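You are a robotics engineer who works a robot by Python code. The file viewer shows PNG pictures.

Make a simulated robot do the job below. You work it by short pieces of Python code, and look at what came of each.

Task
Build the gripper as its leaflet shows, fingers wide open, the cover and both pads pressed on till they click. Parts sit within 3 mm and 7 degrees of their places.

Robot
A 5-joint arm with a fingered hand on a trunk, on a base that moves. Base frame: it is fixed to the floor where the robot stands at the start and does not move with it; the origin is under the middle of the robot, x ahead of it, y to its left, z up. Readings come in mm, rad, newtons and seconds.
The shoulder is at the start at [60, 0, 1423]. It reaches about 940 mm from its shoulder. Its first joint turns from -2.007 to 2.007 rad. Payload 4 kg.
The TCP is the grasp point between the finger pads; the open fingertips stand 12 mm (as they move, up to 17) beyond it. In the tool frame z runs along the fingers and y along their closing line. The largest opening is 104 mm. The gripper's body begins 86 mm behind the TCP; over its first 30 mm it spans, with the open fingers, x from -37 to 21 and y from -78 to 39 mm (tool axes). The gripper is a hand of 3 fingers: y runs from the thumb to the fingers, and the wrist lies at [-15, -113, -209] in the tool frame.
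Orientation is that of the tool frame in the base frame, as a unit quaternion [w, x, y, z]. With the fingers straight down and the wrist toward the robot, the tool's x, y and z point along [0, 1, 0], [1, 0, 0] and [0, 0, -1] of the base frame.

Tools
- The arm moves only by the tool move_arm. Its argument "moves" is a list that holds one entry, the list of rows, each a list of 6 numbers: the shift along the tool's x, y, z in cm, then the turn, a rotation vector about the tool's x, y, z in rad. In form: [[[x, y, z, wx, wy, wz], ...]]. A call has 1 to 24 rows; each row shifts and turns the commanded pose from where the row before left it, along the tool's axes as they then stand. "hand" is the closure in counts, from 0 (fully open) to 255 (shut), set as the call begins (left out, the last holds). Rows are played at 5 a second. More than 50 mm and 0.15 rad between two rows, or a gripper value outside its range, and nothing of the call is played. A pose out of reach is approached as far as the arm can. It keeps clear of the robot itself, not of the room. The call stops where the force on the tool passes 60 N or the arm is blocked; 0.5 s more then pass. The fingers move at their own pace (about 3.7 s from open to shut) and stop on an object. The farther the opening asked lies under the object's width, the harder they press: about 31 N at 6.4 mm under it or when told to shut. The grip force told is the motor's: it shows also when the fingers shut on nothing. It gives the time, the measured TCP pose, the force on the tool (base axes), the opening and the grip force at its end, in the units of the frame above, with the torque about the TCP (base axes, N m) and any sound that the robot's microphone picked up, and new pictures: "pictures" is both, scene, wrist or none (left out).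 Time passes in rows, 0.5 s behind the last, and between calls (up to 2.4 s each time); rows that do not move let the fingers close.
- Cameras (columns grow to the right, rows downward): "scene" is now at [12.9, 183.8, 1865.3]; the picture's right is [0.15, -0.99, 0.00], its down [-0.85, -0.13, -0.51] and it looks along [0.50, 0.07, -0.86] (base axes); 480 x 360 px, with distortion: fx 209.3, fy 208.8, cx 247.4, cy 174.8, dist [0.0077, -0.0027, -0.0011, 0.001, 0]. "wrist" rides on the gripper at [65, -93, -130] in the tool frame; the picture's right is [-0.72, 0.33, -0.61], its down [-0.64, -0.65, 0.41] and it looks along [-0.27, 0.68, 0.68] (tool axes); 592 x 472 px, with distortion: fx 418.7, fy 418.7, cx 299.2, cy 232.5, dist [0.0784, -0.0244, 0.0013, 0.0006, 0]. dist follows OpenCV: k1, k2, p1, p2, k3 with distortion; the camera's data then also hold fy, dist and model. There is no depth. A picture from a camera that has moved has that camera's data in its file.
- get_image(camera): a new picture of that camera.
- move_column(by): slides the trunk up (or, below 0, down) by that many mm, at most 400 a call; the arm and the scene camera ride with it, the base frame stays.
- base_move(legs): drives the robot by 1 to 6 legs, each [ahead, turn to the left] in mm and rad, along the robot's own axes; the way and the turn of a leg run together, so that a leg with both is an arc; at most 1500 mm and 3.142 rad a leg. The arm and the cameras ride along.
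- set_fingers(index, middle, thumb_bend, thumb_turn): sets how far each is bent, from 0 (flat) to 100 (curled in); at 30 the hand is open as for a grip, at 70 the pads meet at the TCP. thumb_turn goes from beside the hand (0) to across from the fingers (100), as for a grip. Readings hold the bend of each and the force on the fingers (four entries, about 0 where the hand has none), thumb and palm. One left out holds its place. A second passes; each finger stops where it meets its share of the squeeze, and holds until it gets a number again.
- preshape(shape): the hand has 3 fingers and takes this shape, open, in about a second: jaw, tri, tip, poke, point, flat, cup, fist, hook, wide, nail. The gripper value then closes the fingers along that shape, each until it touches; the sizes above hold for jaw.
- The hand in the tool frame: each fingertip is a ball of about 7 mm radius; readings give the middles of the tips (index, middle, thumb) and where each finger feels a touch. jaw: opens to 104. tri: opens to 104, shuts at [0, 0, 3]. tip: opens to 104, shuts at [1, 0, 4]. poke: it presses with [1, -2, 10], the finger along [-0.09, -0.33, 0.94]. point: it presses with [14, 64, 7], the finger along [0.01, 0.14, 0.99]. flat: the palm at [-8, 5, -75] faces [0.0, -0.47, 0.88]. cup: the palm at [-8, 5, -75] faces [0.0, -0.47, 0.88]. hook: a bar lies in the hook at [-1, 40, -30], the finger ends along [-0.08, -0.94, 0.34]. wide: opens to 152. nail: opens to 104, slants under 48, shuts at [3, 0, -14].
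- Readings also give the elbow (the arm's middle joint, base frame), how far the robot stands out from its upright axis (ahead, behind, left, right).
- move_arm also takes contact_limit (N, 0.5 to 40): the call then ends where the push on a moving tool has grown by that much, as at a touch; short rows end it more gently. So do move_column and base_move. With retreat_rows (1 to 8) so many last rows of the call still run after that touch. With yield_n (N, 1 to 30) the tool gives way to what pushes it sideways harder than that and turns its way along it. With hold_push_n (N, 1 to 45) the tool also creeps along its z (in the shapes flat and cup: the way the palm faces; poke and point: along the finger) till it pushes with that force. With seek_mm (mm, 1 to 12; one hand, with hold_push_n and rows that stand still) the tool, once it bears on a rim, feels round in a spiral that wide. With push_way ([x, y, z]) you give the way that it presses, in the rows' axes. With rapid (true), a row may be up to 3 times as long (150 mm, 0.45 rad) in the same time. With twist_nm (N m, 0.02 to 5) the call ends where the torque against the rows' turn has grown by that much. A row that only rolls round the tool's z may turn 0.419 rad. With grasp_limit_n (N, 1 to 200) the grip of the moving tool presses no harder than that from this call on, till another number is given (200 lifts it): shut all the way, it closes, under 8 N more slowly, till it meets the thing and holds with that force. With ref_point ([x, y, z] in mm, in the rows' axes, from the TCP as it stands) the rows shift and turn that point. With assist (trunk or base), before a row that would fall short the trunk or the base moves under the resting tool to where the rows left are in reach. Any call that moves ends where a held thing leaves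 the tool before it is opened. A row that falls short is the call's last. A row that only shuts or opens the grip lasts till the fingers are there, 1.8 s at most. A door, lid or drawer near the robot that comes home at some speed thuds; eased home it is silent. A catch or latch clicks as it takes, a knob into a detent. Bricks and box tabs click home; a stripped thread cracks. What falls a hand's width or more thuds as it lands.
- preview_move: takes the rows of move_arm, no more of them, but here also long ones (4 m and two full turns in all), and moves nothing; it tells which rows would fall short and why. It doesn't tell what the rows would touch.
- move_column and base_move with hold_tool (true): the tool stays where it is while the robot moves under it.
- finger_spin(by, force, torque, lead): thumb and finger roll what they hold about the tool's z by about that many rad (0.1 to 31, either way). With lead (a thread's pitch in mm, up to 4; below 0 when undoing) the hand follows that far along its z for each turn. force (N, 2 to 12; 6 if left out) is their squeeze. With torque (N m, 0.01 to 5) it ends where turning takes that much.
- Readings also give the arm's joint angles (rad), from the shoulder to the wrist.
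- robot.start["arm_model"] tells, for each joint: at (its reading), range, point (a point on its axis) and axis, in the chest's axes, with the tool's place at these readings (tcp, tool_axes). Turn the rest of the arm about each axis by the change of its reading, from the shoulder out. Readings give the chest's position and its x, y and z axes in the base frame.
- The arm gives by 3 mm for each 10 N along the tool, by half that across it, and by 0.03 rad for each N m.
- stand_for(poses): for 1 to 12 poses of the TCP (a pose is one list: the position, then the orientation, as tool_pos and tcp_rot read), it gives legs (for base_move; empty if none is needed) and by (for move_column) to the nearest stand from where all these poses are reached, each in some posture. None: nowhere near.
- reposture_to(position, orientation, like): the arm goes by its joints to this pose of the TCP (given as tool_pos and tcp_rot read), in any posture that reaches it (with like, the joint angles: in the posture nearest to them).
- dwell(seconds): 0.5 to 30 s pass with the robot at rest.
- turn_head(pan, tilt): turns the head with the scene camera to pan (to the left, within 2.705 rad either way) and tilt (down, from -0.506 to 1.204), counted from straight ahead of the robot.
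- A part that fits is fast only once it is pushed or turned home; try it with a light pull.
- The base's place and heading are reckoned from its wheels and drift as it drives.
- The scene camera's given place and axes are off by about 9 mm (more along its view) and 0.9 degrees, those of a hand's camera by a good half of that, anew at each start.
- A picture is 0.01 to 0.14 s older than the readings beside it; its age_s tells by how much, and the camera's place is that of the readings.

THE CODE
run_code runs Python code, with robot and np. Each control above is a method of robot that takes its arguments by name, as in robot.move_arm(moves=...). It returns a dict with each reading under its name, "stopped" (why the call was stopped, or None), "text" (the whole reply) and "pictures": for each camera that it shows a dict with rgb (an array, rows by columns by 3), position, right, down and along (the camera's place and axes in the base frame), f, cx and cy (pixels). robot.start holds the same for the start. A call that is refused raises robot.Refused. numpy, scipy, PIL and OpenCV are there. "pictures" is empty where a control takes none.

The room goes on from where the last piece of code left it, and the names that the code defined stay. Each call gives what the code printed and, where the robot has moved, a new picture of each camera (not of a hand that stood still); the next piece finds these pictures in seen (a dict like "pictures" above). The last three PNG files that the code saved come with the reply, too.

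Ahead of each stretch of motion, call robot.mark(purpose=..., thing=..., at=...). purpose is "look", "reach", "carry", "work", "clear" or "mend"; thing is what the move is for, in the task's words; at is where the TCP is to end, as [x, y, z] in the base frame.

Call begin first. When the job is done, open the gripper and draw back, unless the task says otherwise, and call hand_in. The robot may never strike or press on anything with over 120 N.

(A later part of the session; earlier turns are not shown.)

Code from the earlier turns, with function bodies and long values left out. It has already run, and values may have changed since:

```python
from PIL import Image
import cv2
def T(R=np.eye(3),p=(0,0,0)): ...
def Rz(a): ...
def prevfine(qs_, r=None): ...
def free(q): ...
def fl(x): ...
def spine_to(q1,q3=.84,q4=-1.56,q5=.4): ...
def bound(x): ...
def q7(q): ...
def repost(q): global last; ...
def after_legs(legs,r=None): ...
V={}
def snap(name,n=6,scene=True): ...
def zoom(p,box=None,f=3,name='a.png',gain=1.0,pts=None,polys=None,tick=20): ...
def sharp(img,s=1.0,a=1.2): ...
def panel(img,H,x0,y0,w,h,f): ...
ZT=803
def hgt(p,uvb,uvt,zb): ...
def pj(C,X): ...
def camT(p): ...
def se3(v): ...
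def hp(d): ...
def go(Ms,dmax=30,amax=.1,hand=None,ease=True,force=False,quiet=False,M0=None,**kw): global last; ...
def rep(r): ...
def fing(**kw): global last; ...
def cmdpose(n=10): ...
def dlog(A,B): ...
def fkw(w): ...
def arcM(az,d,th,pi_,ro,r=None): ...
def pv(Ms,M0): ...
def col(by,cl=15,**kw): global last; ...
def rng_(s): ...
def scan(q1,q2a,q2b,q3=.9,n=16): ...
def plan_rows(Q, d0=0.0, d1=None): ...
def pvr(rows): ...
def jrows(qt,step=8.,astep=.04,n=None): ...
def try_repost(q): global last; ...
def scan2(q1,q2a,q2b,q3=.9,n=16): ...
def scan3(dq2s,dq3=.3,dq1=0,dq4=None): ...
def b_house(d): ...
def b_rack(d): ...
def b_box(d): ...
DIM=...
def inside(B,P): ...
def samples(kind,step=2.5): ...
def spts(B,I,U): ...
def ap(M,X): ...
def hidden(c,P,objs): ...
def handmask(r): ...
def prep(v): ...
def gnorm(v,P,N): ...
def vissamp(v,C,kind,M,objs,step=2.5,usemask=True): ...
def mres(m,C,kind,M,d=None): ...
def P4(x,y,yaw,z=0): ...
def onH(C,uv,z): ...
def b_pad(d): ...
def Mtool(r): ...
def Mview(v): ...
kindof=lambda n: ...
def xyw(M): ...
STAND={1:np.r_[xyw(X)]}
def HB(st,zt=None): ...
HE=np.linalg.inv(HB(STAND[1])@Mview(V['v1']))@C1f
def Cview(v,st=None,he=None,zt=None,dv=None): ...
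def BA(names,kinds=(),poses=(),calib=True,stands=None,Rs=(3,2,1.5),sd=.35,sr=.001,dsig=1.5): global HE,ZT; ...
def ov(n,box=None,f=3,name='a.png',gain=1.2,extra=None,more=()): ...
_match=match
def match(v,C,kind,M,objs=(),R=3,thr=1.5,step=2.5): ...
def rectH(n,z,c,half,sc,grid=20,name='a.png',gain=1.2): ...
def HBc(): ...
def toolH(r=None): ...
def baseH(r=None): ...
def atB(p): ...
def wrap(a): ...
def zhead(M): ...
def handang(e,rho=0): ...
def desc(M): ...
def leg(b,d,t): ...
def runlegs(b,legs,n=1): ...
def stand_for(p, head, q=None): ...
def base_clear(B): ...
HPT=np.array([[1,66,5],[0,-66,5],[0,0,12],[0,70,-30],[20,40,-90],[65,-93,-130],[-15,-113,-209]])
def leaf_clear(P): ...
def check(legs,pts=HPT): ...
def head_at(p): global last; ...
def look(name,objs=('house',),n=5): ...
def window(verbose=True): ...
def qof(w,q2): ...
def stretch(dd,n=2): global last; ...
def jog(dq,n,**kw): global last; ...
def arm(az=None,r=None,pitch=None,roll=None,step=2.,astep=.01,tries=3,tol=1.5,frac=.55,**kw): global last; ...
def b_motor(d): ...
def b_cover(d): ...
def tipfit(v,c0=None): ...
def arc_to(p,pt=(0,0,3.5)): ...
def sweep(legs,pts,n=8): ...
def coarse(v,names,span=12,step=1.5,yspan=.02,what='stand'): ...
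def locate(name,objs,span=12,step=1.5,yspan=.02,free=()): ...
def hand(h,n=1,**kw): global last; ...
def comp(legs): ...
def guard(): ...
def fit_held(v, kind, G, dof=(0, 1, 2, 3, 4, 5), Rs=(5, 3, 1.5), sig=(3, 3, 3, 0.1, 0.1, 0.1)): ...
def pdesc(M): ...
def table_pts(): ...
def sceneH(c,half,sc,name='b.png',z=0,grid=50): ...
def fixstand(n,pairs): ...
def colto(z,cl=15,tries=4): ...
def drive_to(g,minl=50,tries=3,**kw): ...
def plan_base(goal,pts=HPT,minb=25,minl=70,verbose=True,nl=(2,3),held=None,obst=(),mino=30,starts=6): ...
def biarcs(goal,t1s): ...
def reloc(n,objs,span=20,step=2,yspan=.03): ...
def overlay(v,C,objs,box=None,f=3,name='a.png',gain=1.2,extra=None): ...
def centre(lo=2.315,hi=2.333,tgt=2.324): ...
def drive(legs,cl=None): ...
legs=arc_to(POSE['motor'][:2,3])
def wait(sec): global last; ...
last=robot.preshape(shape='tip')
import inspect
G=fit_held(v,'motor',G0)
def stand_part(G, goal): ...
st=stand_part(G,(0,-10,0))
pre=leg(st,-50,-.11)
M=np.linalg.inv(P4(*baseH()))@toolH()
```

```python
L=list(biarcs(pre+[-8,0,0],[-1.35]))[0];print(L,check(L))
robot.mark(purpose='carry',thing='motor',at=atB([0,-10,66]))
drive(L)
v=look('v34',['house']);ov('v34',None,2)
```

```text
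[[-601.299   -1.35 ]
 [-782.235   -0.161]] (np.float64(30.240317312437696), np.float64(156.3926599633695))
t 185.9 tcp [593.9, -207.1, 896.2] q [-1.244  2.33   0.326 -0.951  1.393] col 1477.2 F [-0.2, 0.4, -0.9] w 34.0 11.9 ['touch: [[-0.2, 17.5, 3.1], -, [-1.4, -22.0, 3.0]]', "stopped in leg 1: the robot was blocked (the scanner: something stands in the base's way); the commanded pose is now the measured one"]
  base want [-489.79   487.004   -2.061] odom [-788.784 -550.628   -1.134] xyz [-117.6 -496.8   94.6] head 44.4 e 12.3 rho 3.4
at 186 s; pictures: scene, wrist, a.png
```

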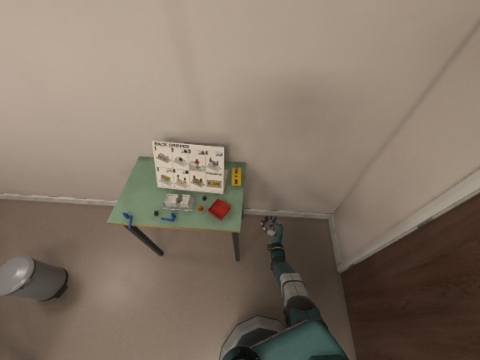

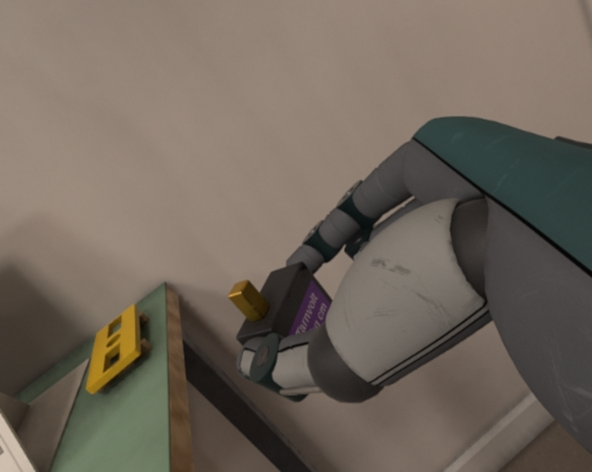

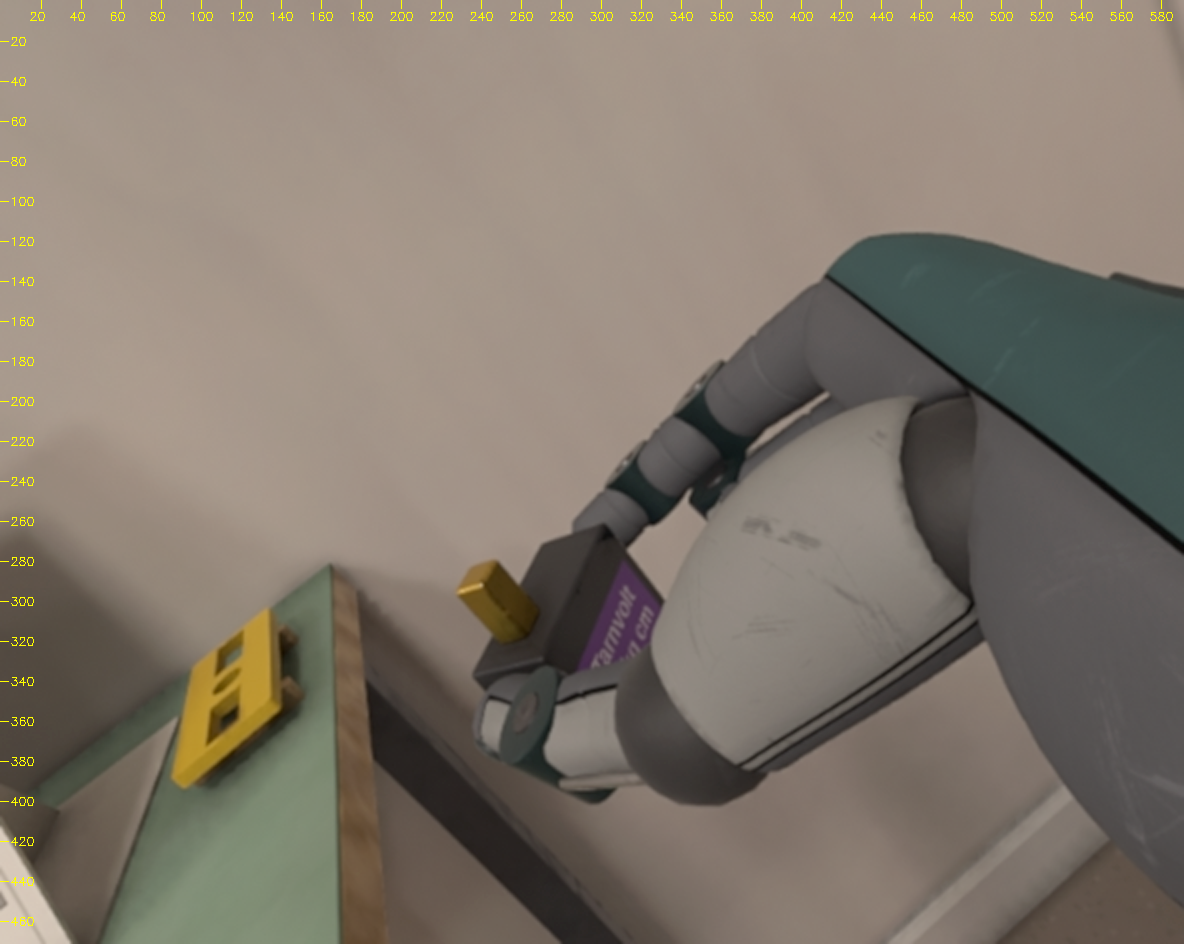

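```python
robot.mark(purpose='look',thing='floor behind the base',at=last['tool_pos'])
r=robot.turn_head(pan=-2.3,tilt=1.1);last=r;rep(r)
pb=r['pictures']['scene'];zoom(pb,None,2,'a.png',1.5)
```

```text
t 189.2 tcp [593.8, -207.0, 896.2] q [-1.244  2.33   0.326 -0.951  1.393] col 1477.2 F [-0.2, -0.5, -0.4] w 34.0 11.5 ['touch: [[0.5, 18.1, 3.1], -, [-0.7, -21.6, 2.9]]']
at 189 s; pictures: scene, wrist, a.png
```

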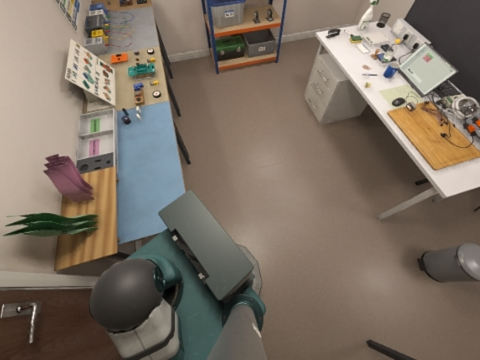

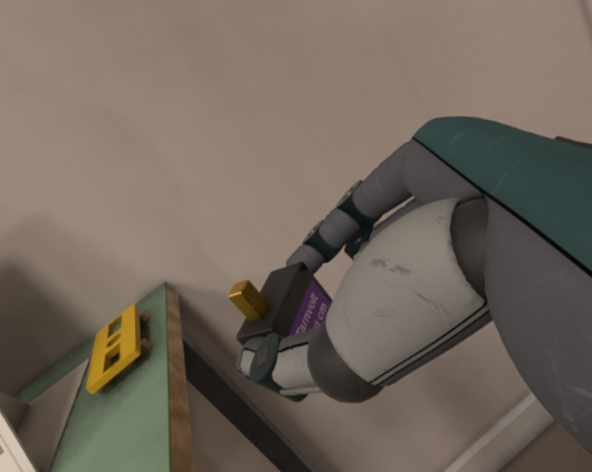

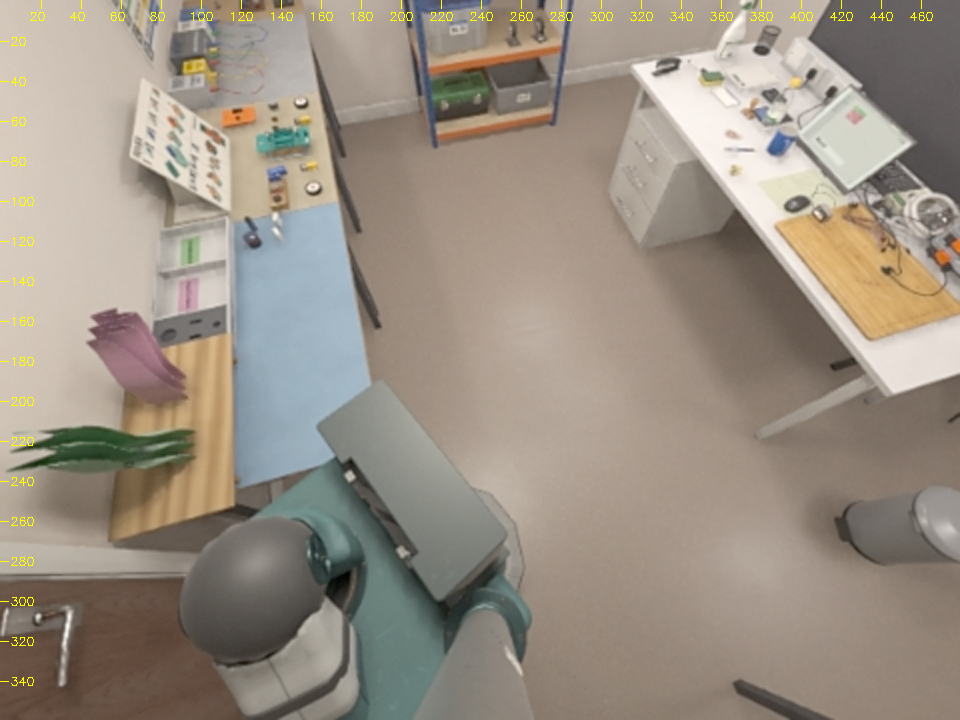

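```python
X=HBc()@camT(pb)
def sray(X,p,uv,z):
    d=X[:3,:3]@np.array([(uv[0]-p['cx'])/p['f'],(uv[1]-p['cy'])/p['f'],1]);return X[:3,3]+d*(z-X[2,3])/d[2]
for nm,uv,z in [('blue c1',(118,243),-50),('blue c2',(165,231),-50),('blue e',(184,192),-50),('blue far',(169,101),-50),('leg',(189,163),-ZT),('leg2',(179,116),-ZT),('tableleg',(368,343),-ZT),('deskleg',(378,218),-ZT),('deskc',(441,197),-60),('bin',(420,264),-ZT)]:
    print(nm,sray(X,pb,uv,z).round(0), sray(X,pb,uv,z+50).round(0))
print(baseH())
```

```text
blue c1 [-1096. -1014.   -50.] [-1080.  -988.     0.]
blue c2 [-1088.  -766.   -50.] [-1073.  -750.     0.]
blue e [-1288.  -631.   -50.] [-1264.  -621.     0.]
blue far [-2064.  -625.   -50.] [-2006.  -616.     0.]
leg [-1969.  -676.  -803.] [-1937.  -669.  -753.]
leg2 [-2651.  -684.  -803.] [-2601.  -677.  -753.]
tableleg [ -90.  323. -803.] [-107.  304. -753.]
deskleg [-880.  909. -803.] [-876.  874. -753.]
deskc [-823.  830.  -60.] [-819.  777.  -10.]
bin [-433. 1028. -803.] [-441.  991. -753.]
[-788.743 -550.536   -1.133]
at 189 s; pictures: none, as the robot has not moved
```

```python
def base_clear(B):
    x,y=B[:,0],B[:,1]
    def rd(x0,x1,y0,y1): return np.hypot(np.maximum(np.maximum(x0-x,x-x1),0),np.maximum(np.maximum(y0-y,y-y1),0))
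    return np.min([rd(-150,340,-372,380),335-x,y+1170,np.hypot(x+400,y-1100)-150,rd(-3000,-850,830,2000),rd(-3000,-1070,-1300,-620)],0)-326
pre2=pre+[-8,0,0]
for L in biarcs(pre2,np.arange(-.9,-0.3,.05)):
    B=runlegs(baseH(),L,12)
    print(L.round(3).tolist(),np.round(check(L)),base_clear(B)[[0,6,12,13,14,15]].round(0))
```

```text
[[-485.756, -0.9], [-639.19, -0.027]] [-40. 157.] [-36.  56. 285. 283. 259. 235.]
[[-422.783, -0.85], [-697.353, -0.077]] [-40. 157.] [-36.  35. 227. 285. 271. 246.]
[[-360.082, -0.8], [-755.263, -0.127]] [-40. 157.] [-36.  15. 172. 234. 280. 256.]
[[-297.651, -0.75], [-812.919, -0.177]] [-39. 157.] [-36.  -2. 120. 185. 250. 264.]
[[-235.487, -0.7], [-870.322, -0.227]] [-39. 157.] [-36. -16.  71. 138. 206. 270.]
[[-173.59, -0.65], [-927.47, -0.277]] [-39. 157.] [-36. -26.  29.  94. 164. 237.]
[[-111.957, -0.6], [-984.362, -0.327]] [-38. 157.] [-36. -33.  -5.  56. 125. 199.]
[[-50.586, -0.55], [-1041.0, -0.377]] [-38. 157.] [-36. -37. -28.  24.  90. 164.]
[[10.524, -0.5], [-1097.38, -0.427]] [-37. 157.] [-36. -36. -37.   1.  60. 131.]
[[71.374, -0.45], [-1153.502, -0.477]] [-36. 157.] [-36. -31. -30. -12.  36. 102.]
[[131.966, -0.4], [-1209.366, -0.527]] [-36. 157.] [-36. -23. -14. -13.  19.  77.]
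[[192.3, -0.35], [-1264.969, -0.577]] [-36. 157.] [-36. -12.   5.  -2.  10.  57.]
[[252.379, -0.3], [-1320.31, -0.627]] [-36. 157.] [-36.  -0.  27.  14.  11.  42.]
at 189 s; pictures: none, as the robot has not moved
```

```python
robot.mark(purpose='carry',thing='motor',at=atB([0,-10,66]))
last=robot.turn_head(pan=1.2,tilt=.95)
L=list(biarcs(pre2,[-.45]))[0]
print(sweep(L,np.array([[0,0,3.5]]),6)[:,0].round(0))
drive(L)
v=look('v34',['house']);ov('v34',None,2)
```

```text
[[-115. -494.   94.]
 [-108. -556.   94.]
 [-106. -618.   94.]
 [-108. -680.   94.]
 [-115. -741.   94.]
 [-127. -802.   94.]
 [-143. -862.   94.]
 [-154. -720.   94.]
 [-154. -577.   94.]
 [-142. -434.   94.]
 [-119. -293.   94.]
 [ -85. -154.   94.]
 [ -41.  -18.   94.]]
t 196.1 tcp [640.2, -293.1, 896.1] q [-1.244  2.33   0.326 -0.951  1.393] col 1476.0 F [-0.4, 0.8, -0.9] w 33.4 11.9 ['touch: [[0.2, 19.1, 4.1], -, [0.9, -21.2, 2.9]]', "stopped in leg 1: the robot was blocked (the scanner: something stands in the base's way); the commanded pose is now the measured one"]
  base want [-489.79   487.004   -2.061] odom [-783.822 -569.719   -1.251] xyz [-108.3 -593.3   93.4] head 37.6 e 12.3 rho 3.4
at 196 s; pictures: scene, wrist, a.png
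```

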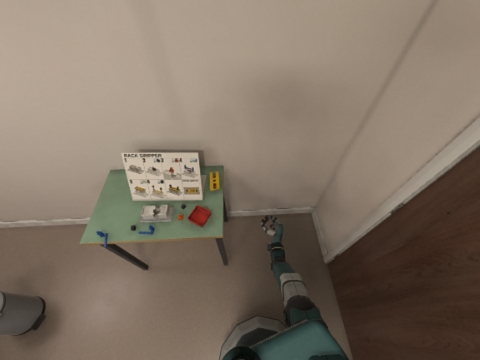

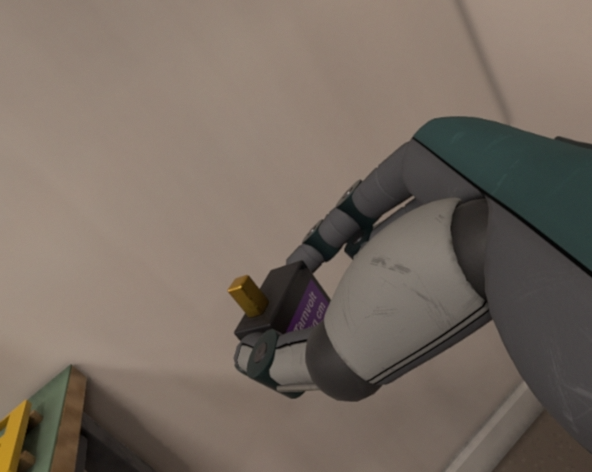

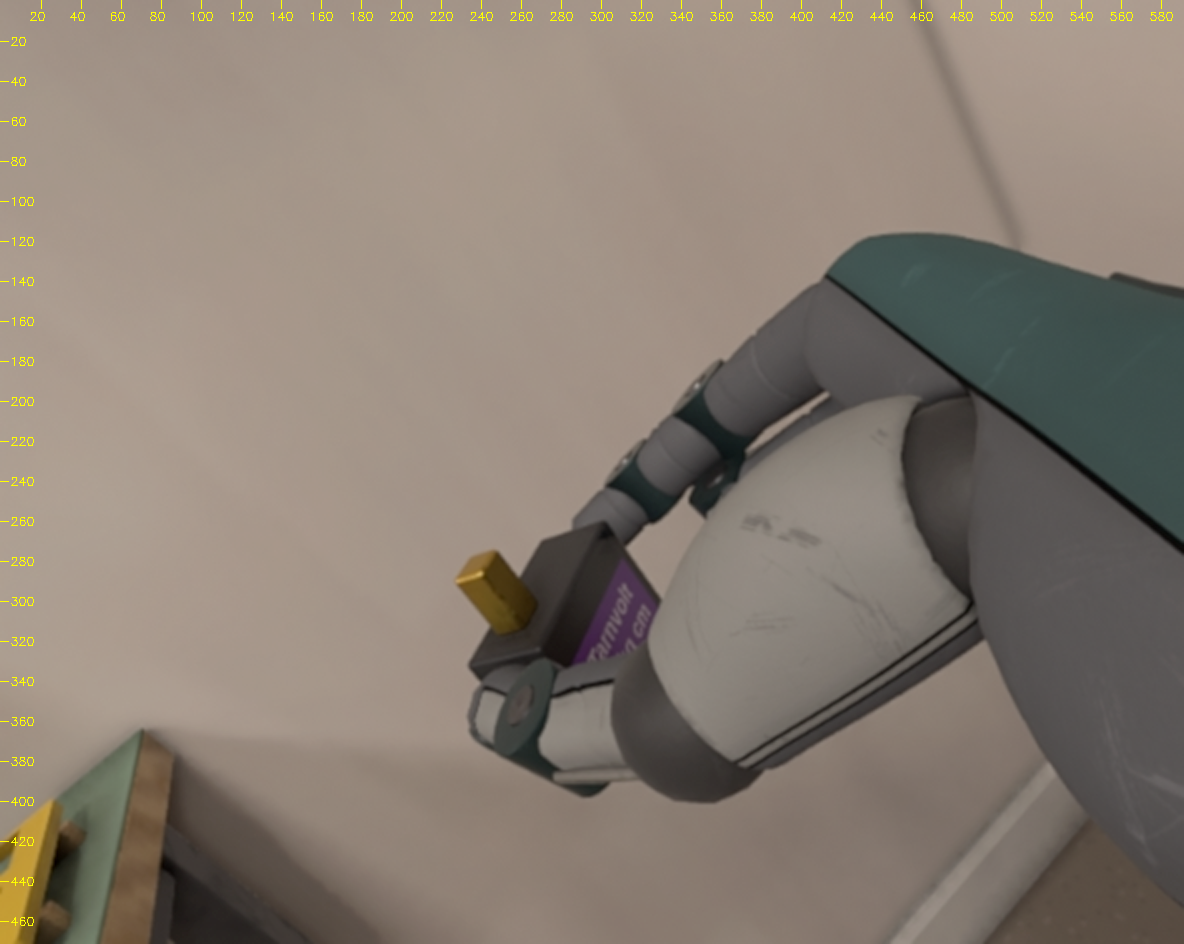

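```python
def biarcs_from(b,goal,t1s):
    dt=wrap(goal[2]-b[2])
    for t1 in t1s:
        A=np.c_[leg([0,0,b[2]],1,t1)[:2],leg([0,0,b[2]+t1],1,dt-t1)[:2]];d=np.linalg.solve(A,goal[:2]-b[:2]);yield np.array([[d[0],t1],[d[1],dt-t1]])
l0=[230,.4];b1=leg(baseH(),*l0);print(b1)
for L in biarcs_from(b1,pre2,np.arange(-1.0,-0.5,.05)):
    B=runlegs(b1,L,12);LL=np.r_[[l0],L];S=sweep(LL,HPT,12)
    print(L.round(3).tolist(),base_clear(B)[:20].min().round(0),np.round(check(LL)),S[...,1].min().round(0))
```

```text
[-670.433 -768.066   -0.851]
[[-558.19, -1.0], [-792.057, -0.209]] -34.0 [-35. 153.] -718.0
[[-499.49, -0.95], [-844.874, -0.259]] -32.0 [-35. 153.] -747.0
[[-441.05, -0.9], [-897.453, -0.309]] -28.0 [-35. 153.] -775.0
[[-382.866, -0.85], [-949.792, -0.359]] -23.0 [-35. 153.] -802.0
[[-324.938, -0.8], [-1001.892, -0.409]] -17.0 [-35. 153.] -827.0
[[-267.262, -0.75], [-1053.75, -0.459]] -9.0 [-35. 153.] -851.0
[[-209.837, -0.7], [-1105.367, -0.509]] 1.0 [-35. 153.] -874.0
[[-152.661, -0.65], [-1156.74, -0.559]] 16.0 [-35. 153.] -895.0
[[-95.732, -0.6], [-1207.869, -0.609]] 28.0 [-35. 153.] -915.0
[[-39.048, -0.55], [-1258.752, -0.659]] 42.0 [-35. 153.] -932.0
at 196 s; pictures: none, as the robot has not moved
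```

```python
for l0 in ([230,.4],[230,.6],[260,.7]):
  b1=leg(baseH(),*l0);print(l0,b1,base_clear(runlegs(baseH(),[l0],5)).round(0))
  dt=-1.4-b1[2]
  for L in biarcs_from(b1,pre2,dt+np.array([0,.05,.1,.15])):
    B=runlegs(b1,L,12);LL=np.r_[[l0],L];S=sweep(LL,HPT,12)
    print('  ',L.round(3).tolist(),base_clear(B)[:20].min().round(0),np.round(check(LL)),S[...,1].min().round(0))
```

```text
[230, 0.4] [-670.433 -768.066   -0.851] [-35. -24.  -4.  19.  45.  74.]
   [[-37.389, -0.549], [-1260.241, -0.661]] 43.0 [-35. 153.] -933.0
   [[19.043, -0.499], [-1310.87, -0.711]] 50.0 [-35. 153.] -951.0
   [[75.232, -0.449], [-1361.249, -0.761]] 10.0 [-35. 153.] -969.0
   [[131.179, -0.399], [-1411.377, -0.811]] -37.0 [-37. 153.] -985.0
[230, 0.6] [-652.304 -754.204   -0.651] [-35. -23.  -1.  26.  57.  90.]
   [[-57.983, -0.749], [-1230.361, -0.661]] 48.0 [-35. 153.] -904.0
   [[-8.501, -0.699], [-1272.038, -0.711]] 62.0 [-35. 153.] -913.0
   [[40.694, -0.649], [-1313.429, -0.761]] 57.0 [-35. 153.] -922.0
   [[89.605, -0.599], [-1354.531, -0.811]] 18.0 [-35. 153.] -930.0
[260, 0.7] [-625.776 -769.484   -0.551] [-35. -20.   6.  38.  76.  75.]
   [[-98.257, -0.849], [-1214.643, -0.661]] 51.0 [-35. 153.] -889.0
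   [[-50.579, -0.799], [-1253.707, -0.711]] 68.0 [-35. 153.] -896.0
   [[-3.198, -0.749], [-1292.476, -0.761]] 75.0 [-35. 153.] -902.0
   [[43.886, -0.699], [-1330.949, -0.811]] 41.0 [-35. 153.] -907.0
at 196 s; pictures: none, as the robot has not moved
```

```python
robot.mark(purpose='mend',thing='motor',at=atB([-41,-18,94]))
l0=[260,.7];L=list(biarcs_from(leg(baseH(),*l0),pre2,[-.78]))[0];LL=np.r_[[l0],L];print(LL)
drive(LL)
v=look('v34',['house']);ov('v34',None,2)
```

```text
[[  260.        0.7  ]
 [  -32.982    -0.78 ]
 [-1268.112    -0.729]]
t 206.3 tcp [470.7, 280.4, 897.1] q [-1.244  2.325  0.333 -0.953  1.393] col 1475.8 F [0.2, 0.1, 0.4] w 34.0 11.9 ['touch: [[-0.2, 19.3, 3.6], -, [0.0, -20.5, 2.4]]', 'cut short: leg 3']
  base want [-489.79   487.004   -2.061] odom [-498.563  488.495   -2.022] xyz [-33.7   0.7  94.1] head -6.5 e 12.3 rho 3.4
at 206 s; pictures: scene, wrist, a.png
```

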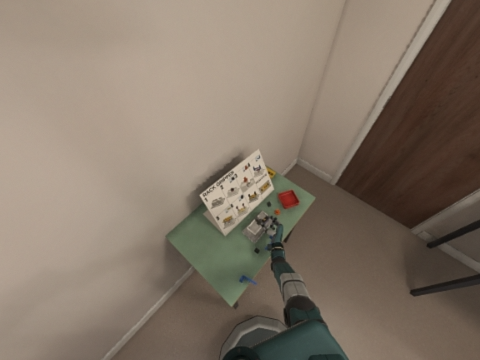

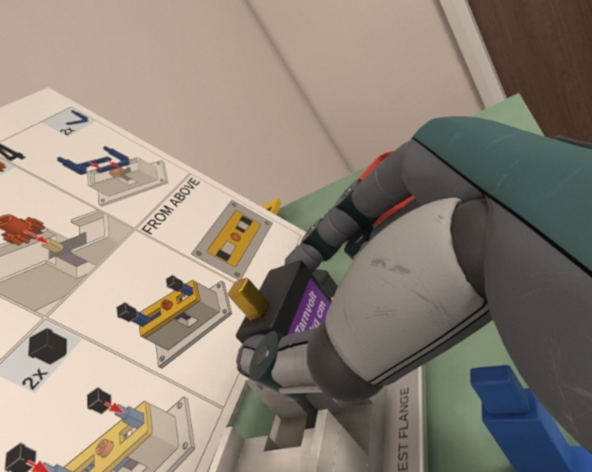

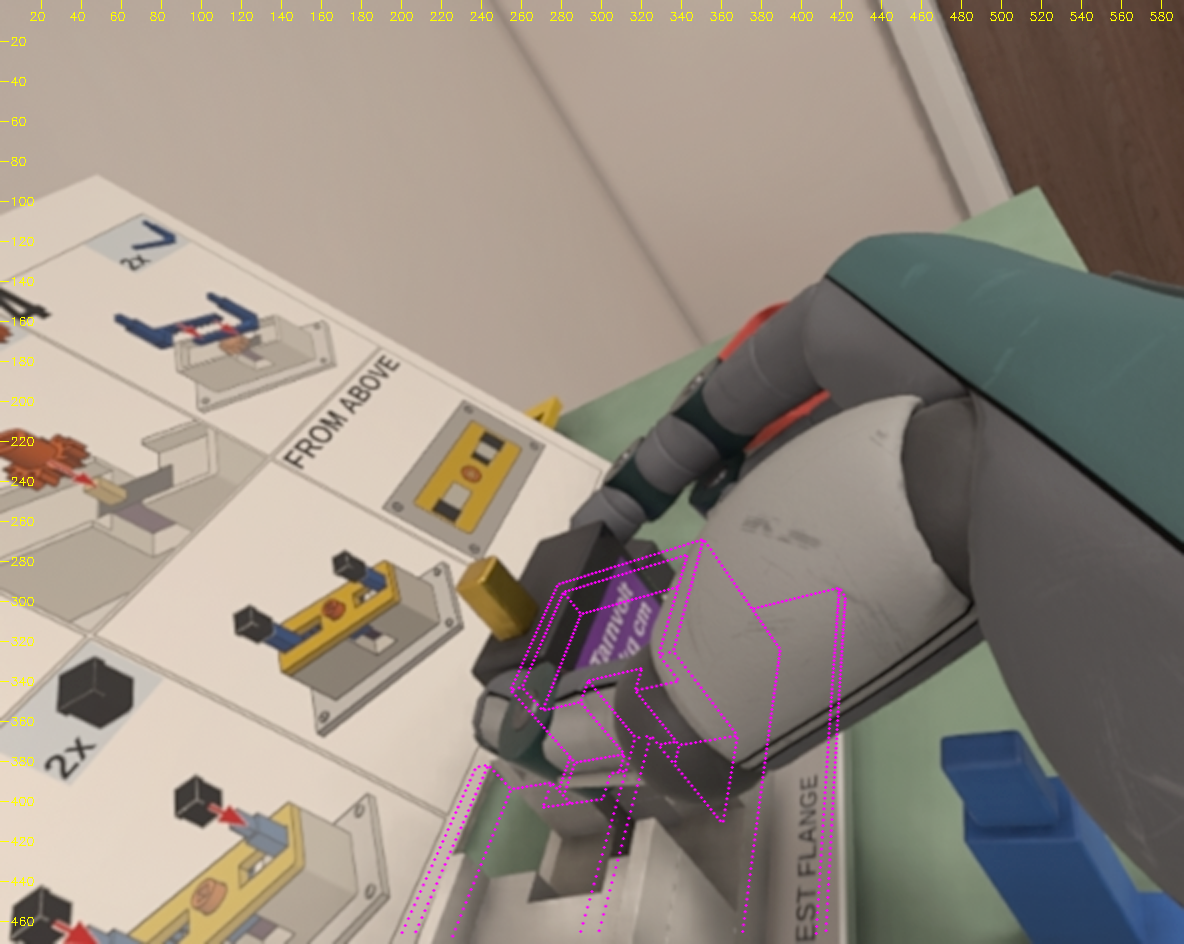

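```python
fixstand('v34',[((-28.2,3,52.9),(326,408)),((-23.7,3,52.9),(317,409)),((28.2,3,52.9),(226,427))])
reloc('v34',['house','rack1'],6,1,.03)
ov('v34',(190,300,592,472),3,'a.png',1.2)
zoom(V['v34'],(200,360,400,472),6,'b.png',1.2,tick=10)
```

```text
res [-0.2 -0.4 -0.2  0.3  0.4  0.1] xyz [-29.2 -20.3  94.1] head -10.4 e 12.3 rho 3.4 shift [  4.538 -21.025 -68.351]
coarse 3.5 0.015 [-1.  1.]
('st', 22) [-574.727  -56.772   -0.472] +- [0.424 1.019 0.002]
dv max [0.513 0.032 0.112 0.    0.    0.   ] [[('house', 135, 0.27), ('rack1', 94, 0.24)]]
tool xyz [-27.7 -21.3  94.1] head -9.9 e 12.3 rho 3.4 shift [ 1.514 -0.973  9.353]
Traceback (most recent call last):
  File "code131", line 4, in <module>
    zoom(V['v34'],(200,360,400,472),6,'b.png',1.2,tick=10)
    ~~~~^^^^^^^^^^^^^^^^^^^^^^^^^^^^^^^^^^^^^^^^^^^^^^^^^^
  File "code33", line 13, in zoom
    img=p['rgb'];box=box or (0,0,img.shape[1],img.shape[0]);x0,y0,x1,y1=[int(v) for v in box]
        ~^^^^^^^
KeyError: 'rgb'
at 206 s; pictures: a.png
```

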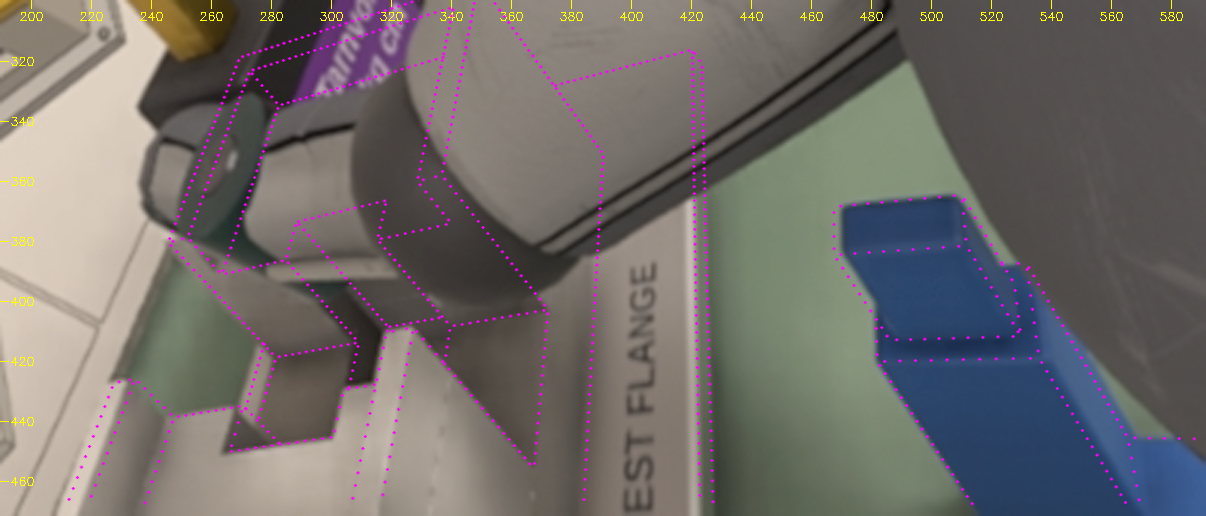

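```python
import time;t0=time.time()
BA(['v1','v3','v5','v6','v7','v8','v9','v22','v29','v30','v33','v34'],kinds=('house','rack'),poses=('rack1',),calib=False,Rs=(3,1.5))
print(time.time()-t0)
v=V['v34'];G=fit_held(v,'motor',G);print(pdesc(toolH()@se3(v['dv'])@G))
ov('v34',(190,240,592,472),3,'a.png',1.2,more=[('motor',toolH()@se3(v['dv'])@G)])
print(arc_to((0,-10.1),G[:3,3]))
```

```text
code57:43: RuntimeWarning: invalid value encountered in sqrt
  S=un(np.sqrt(np.diag(np.linalg.pinv(o.jac.T@o.jac))))
('st', 1) [-546.902  -54.672   -0.431] +- [0.264 0.631 0.001]
('st', 2) [-2.182e+13 -6.692e+13  7.318e+11] +- [nan nan nan]
('st', 13) [-562.824  -48.689   -0.451] +- [0.578 2.694 0.005]
('st', 19) [-578.943  -69.622   -0.408] +- [0.285 0.457 0.001]
('st', 22) [-575.199  -57.496   -0.47 ] +- [0.404 1.208 0.002]
('dim', 'house') [ 47.288  88.451   4.38   28.567  66.523  52.833   4.352   5.007  42.207   2.825 -22.763  18.872  10.066  10.069 -29.589] +- 
('dim', 'rack') [ 8.47   5.691 42.837  6.711  3.175 58.23  22.806  5.999 70.723  9.272] +- 
('pose', 'rack1') [-95.183   4.393  -0.102] +- [0.182 0.112 0.003]
dv max [0.577 0.608 0.355 0.002 0.001 0.001] [[('house', 338, 0.16), ('rack1', 344, 0.13), ('pad1', 127, 0.14)], [('house', 290, 0.21), ('rack1', 344, 0.11), ('pad1', 147, 0.13)], [('house', 335, 0.14), ('rack1', 126, 0.24)], [('house', 345, 0.16)], [('house', 319, 0.17), ('rack1', 69, 0.25)], [], [], [('house', 116, 0.19)], [('house', 354, 0.29), ('cover', 59, 0.21), ('motor', 50, 0.44)], [('house', 148, 0.26), ('cover', 289, 0.13), ('motor', 109, 0.76)], [('house', 351, 0.27)], [('house', 164, 0.2), ('rack1', 106, 0.16)]]
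24.683160543441772
held fit [ 0.932  0.374  0.823 -0.003 -0.053 -0.001] +- [0.971 0.941 0.558 0.007 0.008 0.011] 129 0.24
xyz [-23.  -20.9  64.4] tilt(x,y) [-0.5  1.7] yaw -7.4
arc [22.052  0.066] final head -6.030867750754335
[array([22.052,  0.066])]
at 206 s; pictures: a.png
```

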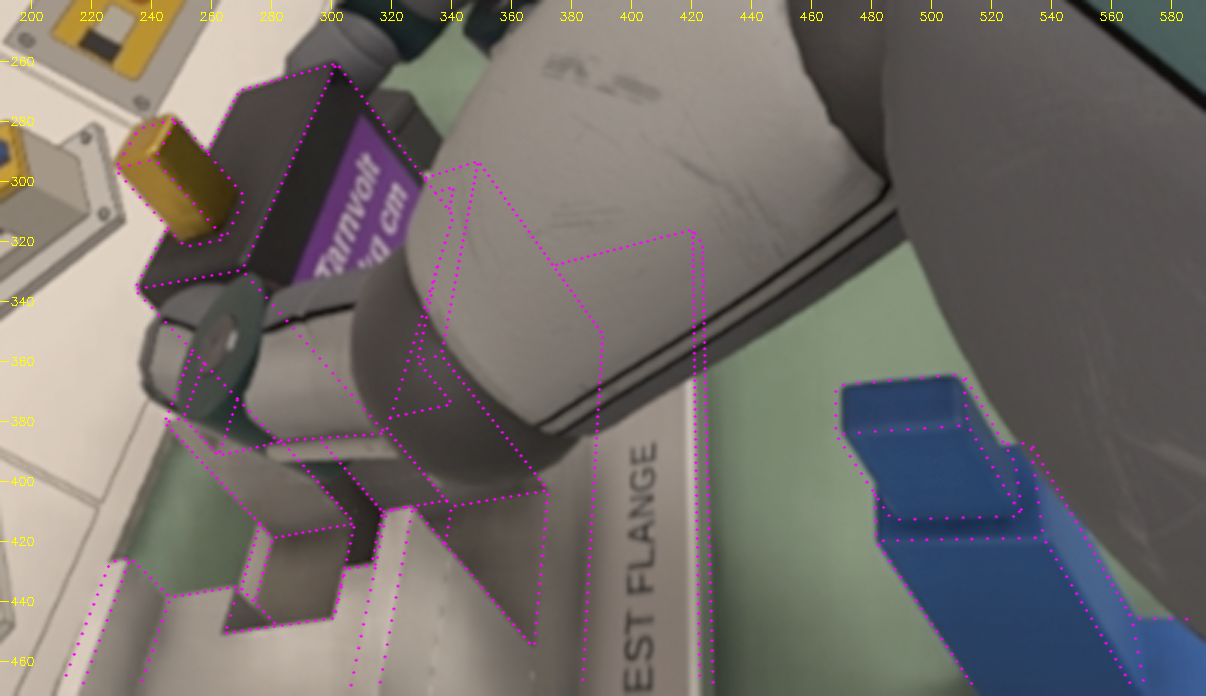

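```python
for n in ('v8','v9'): V[n]['objs']=[]
STAND[2]=STAND[1].copy()
print(G.round(3),last['fingertips'])
tips=np.array(last['fingertips']);print(ap(np.linalg.inv(G),tips))
def along(G,s):
    G=G.copy();c=ap(G,[0,0,25])[0]-HE[:3,3];G[:3,3]+=c/np.linalg.norm(c)*s;return G
for s in (0,-1,-2): print(s,pdesc(toolH()@along(G,s)),ap(np.linalg.inv(along(G,s)),tips)[[0,2]].round(1).tolist())
st=stand_part(along(G,-1),(0,-9.8,0));print(baseH(),st)
for L in biarcs(st,np.arange(-.3,.45,.05)):
    S=sweep(L,G[None,:3,3],8)[:,0]
    print(L.round(3).tolist(),np.round(check(L)),S.min(0).round(0),S.max(0).round(0))
```

```text
[[  0.228   0.022   0.973 -27.349]
 [ -0.042  -0.999   0.032  -3.047]
 [  0.973  -0.048  -0.227  11.138]
 [  0.      0.      0.      1.   ]] [[-0.5, 23.7, 4.1], [-8.1, -1.9, -58.6], [0.3, -27.2, 3.0]]
[[ -1.844 -25.784  28.593]
 [-63.488   2.647  34.606]
 [ -0.587  25.115  27.981]]
0 xyz [-23.  -20.9  64.9] tilt(x,y) [-0.5  1.7] yaw -7.4 [[-1.8, -25.8, 28.6], [-0.6, 25.1, 28.0]]
-1 xyz [-23.6 -20.2  65.4] tilt(x,y) [-0.5  1.7] yaw -7.4 [[-1.2, -26.4, 28.1], [0.1, 24.5, 27.5]]
-2 xyz [-24.1 -19.6  65.9] tilt(x,y) [-0.5  1.7] yaw -7.4 [[-0.6, -26.9, 27.6], [0.7, 24.0, 27.0]]
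[-464.138  492.48    -2.08 ] [-502.714  442.16    -1.951]
[[58.777, -0.3], [4.895, 0.429]] [  8. 126.] [-230. -175.   65.] [  1. -10.  65.]
[[83.369, -0.25], [-19.92, 0.379]] [  8. 126.] [-213. -181.   65.] [  1. -10.  65.]
[[107.876, -0.2], [-44.648, 0.329]] [  8. 126.] [-195. -187.   65.] [  1. -10.  65.]
[[132.297, -0.15], [-69.29, 0.279]] [  8. 126.] [-178. -191.   65.] [  1. -10.  65.]
[[156.632, -0.1], [-93.846, 0.229]] [  8. 126.] [-159. -195.   65.] [  1. -10.  65.]
[[180.882, -0.05], [-118.316, 0.179]] [  8. 126.] [-141. -198.   65.] [  1. -10.  65.]
[[205.046, -0.0], [-142.7, 0.129]] [  8. 126.] [-123. -200.   65.] [  1. -10.  65.]
[[229.125, 0.05], [-166.999, 0.079]] [  8. 126.] [-104. -201.   65.] [  1. -10.  65.]
[[253.119, 0.1], [-191.212, 0.029]] [  8. 126.] [ -86. -201.   65.] [  1. -10.  65.]
[[277.026, 0.15], [-215.34, -0.021]] [  8. 126.] [ -68. -200.   65.] [  1. -10.  65.]
[[300.849, 0.2], [-239.383, -0.071]] [  8. 126.] [ -49. -199.   65.] [  1. -10.  65.]
[[324.585, 0.25], [-263.34, -0.121]] [  8. 126.] [ -33. -196.   65.] [  1. -10.  65.]
[[348.236, 0.3], [-287.211, -0.171]] [  8. 126.] [ -25. -192.   65.] [  1. -10.  65.]
[[371.8, 0.35], [-310.997, -0.221]] [  8. 121.] [ -23. -188.   65.] [  5. -10.  65.]
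[[395.278, 0.4], [-334.696, -0.271]] [  8. 103.] [ -23. -183.   65.] [ 23. -10.  65.]
at 206 s; pictures: none, as the robot has not moved
```

```python
G=along(G,-.7)
st=stand_part(G,(0,-9.8,0));L=list(biarcs(st,[-.2]))[0];L[1]*=.9
robot.mark(purpose='carry',thing='motor',at=atB([-4,-10,66]))
drive(L)
v=locate('v35',['house','rack1'],14,1.5,.03)
G=fit_held(v,'motor',G,sig=(.7,.7,.7,.05,.05,.05));print(pdesc(toolH()@se3(v['dv'])@G))
ov('v35',(190,240,592,472),3,'a.png',1.2,more=[('motor',toolH()@se3(v['dv'])@G)])
print(arc_to((0,-9.8),G[:3,3]))
```

```text
t 208.6 tcp [483.0, 274.7, 895.5] q [-1.244  2.325  0.335 -0.953  1.395] col 1476.5 F [0.3, -0.8, 0.1] w 34.0 11.5 ['touch: [[-0.6, 19.0, 5.0], -, [0.3, -21.9, 2.0]]']
  base want [-504.79   437.844   -1.984] odom [-503.451  438.09    -1.983] xyz [-22.  -29.4  93.7] head -4.3 e 12.3 rho 3.2
coarse 3.4 0.015 [-0.5  2.5]
('st', 23) [-573.701  -61.251   -0.468] +- [0.418 0.902 0.001]
dv max [0.831 0.048 0.181 0.    0.    0.   ] [[('house', 176, 0.26), ('rack1', 57, 0.33)]]
tool xyz [-20.6 -31.9  92.9] head -4.2 e 12.3 rho 3.2 shift [ 1.434 -2.508  2.255]
held fit [-0.094 -0.192 -0.112  0.003  0.01   0.006] +- [0.441 0.422 0.28  0.005 0.007 0.009] 130 0.2
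xyz [-16.  -30.6  63.9] tilt(x,y) [-0.2  1.2] yaw -1.4
arc [-7.085  0.029] final head -2.5030851316658365
[array([-7.085,  0.029])]
at 209 s; pictures: scene, wrist, a.png
```

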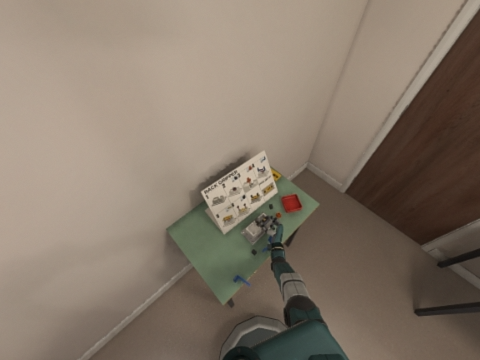

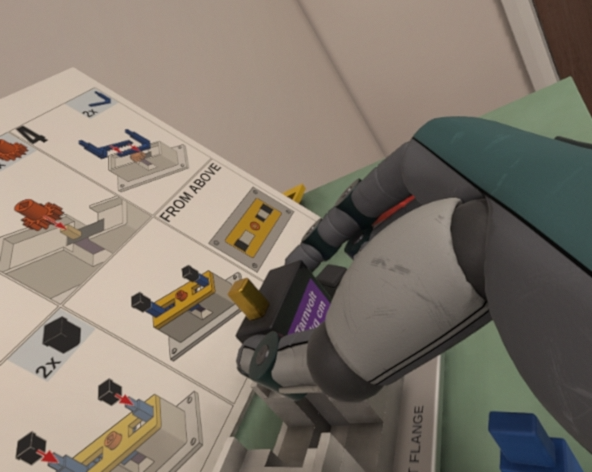

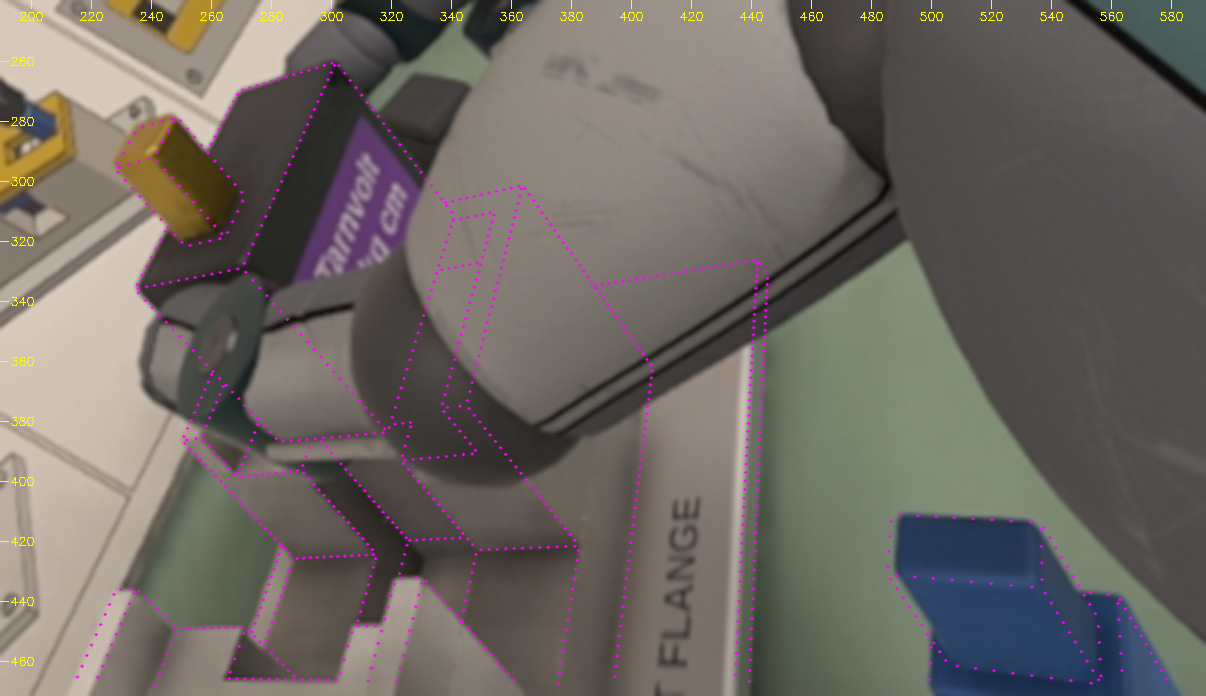

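```python
L=arc_to((0,-9.8),G[:3,3])
drive(comp(L),4)
col(-18,3)
def hloc(n,kind,objs=('house','rack1'),span=5,box=(190,240,592,472),f=3,sig=(.7,.7,.7,.05,.05,.05)):
    global G
    v=locate(n,list(objs),span,1,.01)
    G=fit_held(v,kind,G,sig=sig);M=toolH()@se3(v['dv'])@G;print(pdesc(M))
    ov(n,box,f,'a.png',1.2,more=[(kind,M)]);return M
M=hloc('v36','motor')
print(arc_to((0,-9.8),G[:3,3]))
```

```text
arc [-7.085  0.029] final head -2.5030851316658365
t 209.6 tcp [486.7, 305.4, 895.0] q [-1.244  2.325  0.335 -0.953  1.395] col 1476.0 F [-0.1, -0.4, 0.3] w 34.0 12.0 ['touch: [[0.2, 19.1, 3.7], -, [-0.2, -21.5, 2.3]]']
  base want [-499.202  443.808   -1.949] odom [-502.588  442.543   -1.949] xyz [-2.5 -9.1 93.3] head -2.4 e 12.3 rho 3.2
t 211.7 tcp [487.0, 305.9, 877.7] q [-1.244  2.327  0.333 -0.953  1.395] col 1458.7 F [0.6, -0.1, -0.1] w 34.0 11.7 ['touch: [[0.4, 18.9, 4.4], -, [0.4, -21.9, 2.9]]']
coarse 2.7 0.0 [1. 2.]
('st', 24) [-573.988  -66.137   -0.467] +- [0.44  1.387 0.003]
dv max [0.497 0.029 0.109 0.    0.    0.   ] [[('house', 111, 0.24), ('rack1', 13, 0.27)]]
tool xyz [ -2.1 -12.5  75.1] head -2.3 e 12.3 rho 3.2 shift [-0.336 -4.363  0.915]
held fit [ 0.121  0.002 -0.039  0.001 -0.002  0.001] +- [0.404 0.423 0.27  0.005 0.006 0.008] 137 0.15
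xyz [  2.6 -11.1  46.1] tilt(x,y) [-0.3  1.2] yaw 0.5
arc [-8.195 -0.012] final head -3.044095790557677
[array([-8.195, -0.012])]
at 212 s; pictures: scene, wrist, a.png
```

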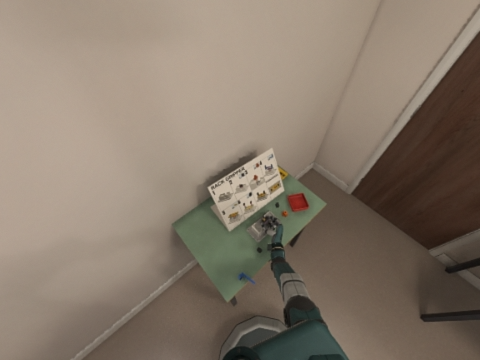

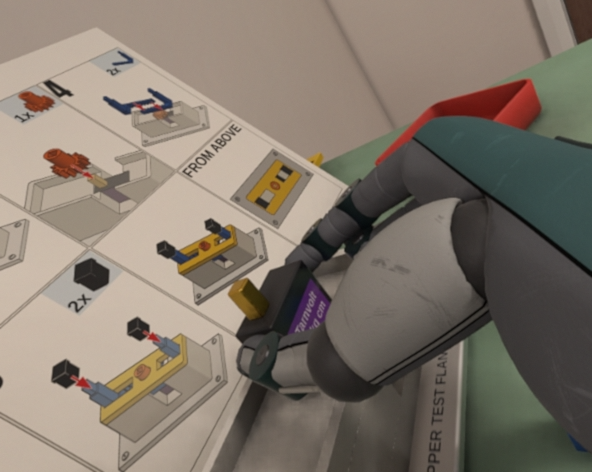

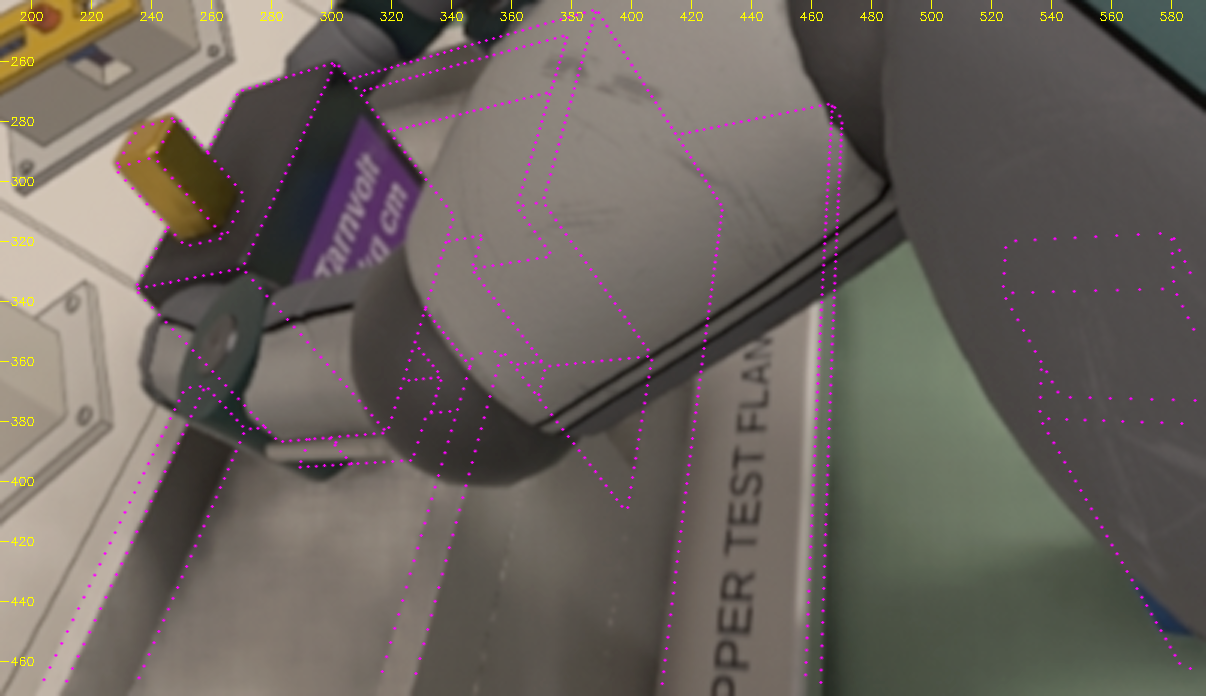

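```python
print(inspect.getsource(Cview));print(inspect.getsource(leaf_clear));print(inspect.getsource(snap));print(type(V['v36']['w']),V['v36']['g'].shape,V['v36']['m'].shape,V['v36']['m'].dtype,V['v36']['m'].mean())
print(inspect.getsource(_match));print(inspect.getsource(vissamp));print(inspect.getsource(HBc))
```

```text
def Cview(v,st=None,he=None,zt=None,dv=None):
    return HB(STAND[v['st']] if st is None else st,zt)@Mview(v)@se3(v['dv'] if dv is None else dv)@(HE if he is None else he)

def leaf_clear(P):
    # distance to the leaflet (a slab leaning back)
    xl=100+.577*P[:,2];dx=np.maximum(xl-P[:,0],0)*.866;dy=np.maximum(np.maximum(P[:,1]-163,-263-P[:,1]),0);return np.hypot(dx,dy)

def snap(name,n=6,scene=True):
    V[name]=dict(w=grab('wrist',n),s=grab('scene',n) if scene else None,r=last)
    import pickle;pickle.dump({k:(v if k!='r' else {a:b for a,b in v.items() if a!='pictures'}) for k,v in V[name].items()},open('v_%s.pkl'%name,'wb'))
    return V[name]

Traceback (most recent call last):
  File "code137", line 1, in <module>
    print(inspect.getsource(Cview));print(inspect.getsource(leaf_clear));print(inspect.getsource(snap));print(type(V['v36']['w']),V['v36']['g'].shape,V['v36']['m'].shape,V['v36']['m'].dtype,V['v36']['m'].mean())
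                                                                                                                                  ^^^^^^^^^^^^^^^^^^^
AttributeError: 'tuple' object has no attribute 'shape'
at 212 s; pictures: none, as the robot has not moved
```

```python
print(V['v36']['w'].keys(),V['v36']['w']['rgb'].dtype,V['v36']['m'].shape,V['v36']['m'].dtype,V['v36']['m'].mean())
```

```text
dict_keys(['position', 'right', 'down', 'along', 'f', 'cx', 'cy', 'fy', 'dist', 'model', 'age_s', 'rgb']) uint8 (472, 592) uint8 0.26565005153458543
at 212 s; pictures: none, as the robot has not moved
```

```python
LP=np.array([95.,0.07,.523])
def LFof(p):
    R=Rz(p[1])@np.array([[0,np.sin(p[2]),-np.cos(p[2])],[-1,0,0],[0,np.cos(p[2]),np.sin(p[2])]]);return T(R,[p[0],0,0])
LU0,LW1,LS=-175.,310.,2.
def l2p(uv): uv=np.atleast_2d(uv);return np.c_[LU0+uv[:,0]/LS,LW1-uv[:,1]/LS,0*uv[:,0]]
LG=l2p(np.stack(np.meshgrid(np.arange(880.),np.arange(630.)),-1).reshape(-1,2))
def rectL(v,C=None,objs=None):
    prep(v);C=Cview(v) if C is None else C;P=ap(LFof(LP),LG);u=pj(C,P).astype(np.float32);Y=(P-C[:3,3])@C[:3,:3]
    u[Y[:,2]<.6*np.linalg.norm(Y,axis=1)]=-50;u=u.reshape(630,880,2)
    img=cv2.remap(v['w']['rgb'],u[...,0],u[...,1],cv2.INTER_CUBIC)
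    m=cv2.remap((v['m']==0).astype(np.uint8),u[...,0],u[...,1],cv2.INTER_NEAREST)
    return img,m
ims=[rectL(V[n])[0] for n in ('v33','v34','v35','v36')]
Image.fromarray(np.vstack([np.hstack(ims[:2]),np.hstack(ims[2:])])).save('a.png')
```

```text
at 212 s; pictures: a.png
```

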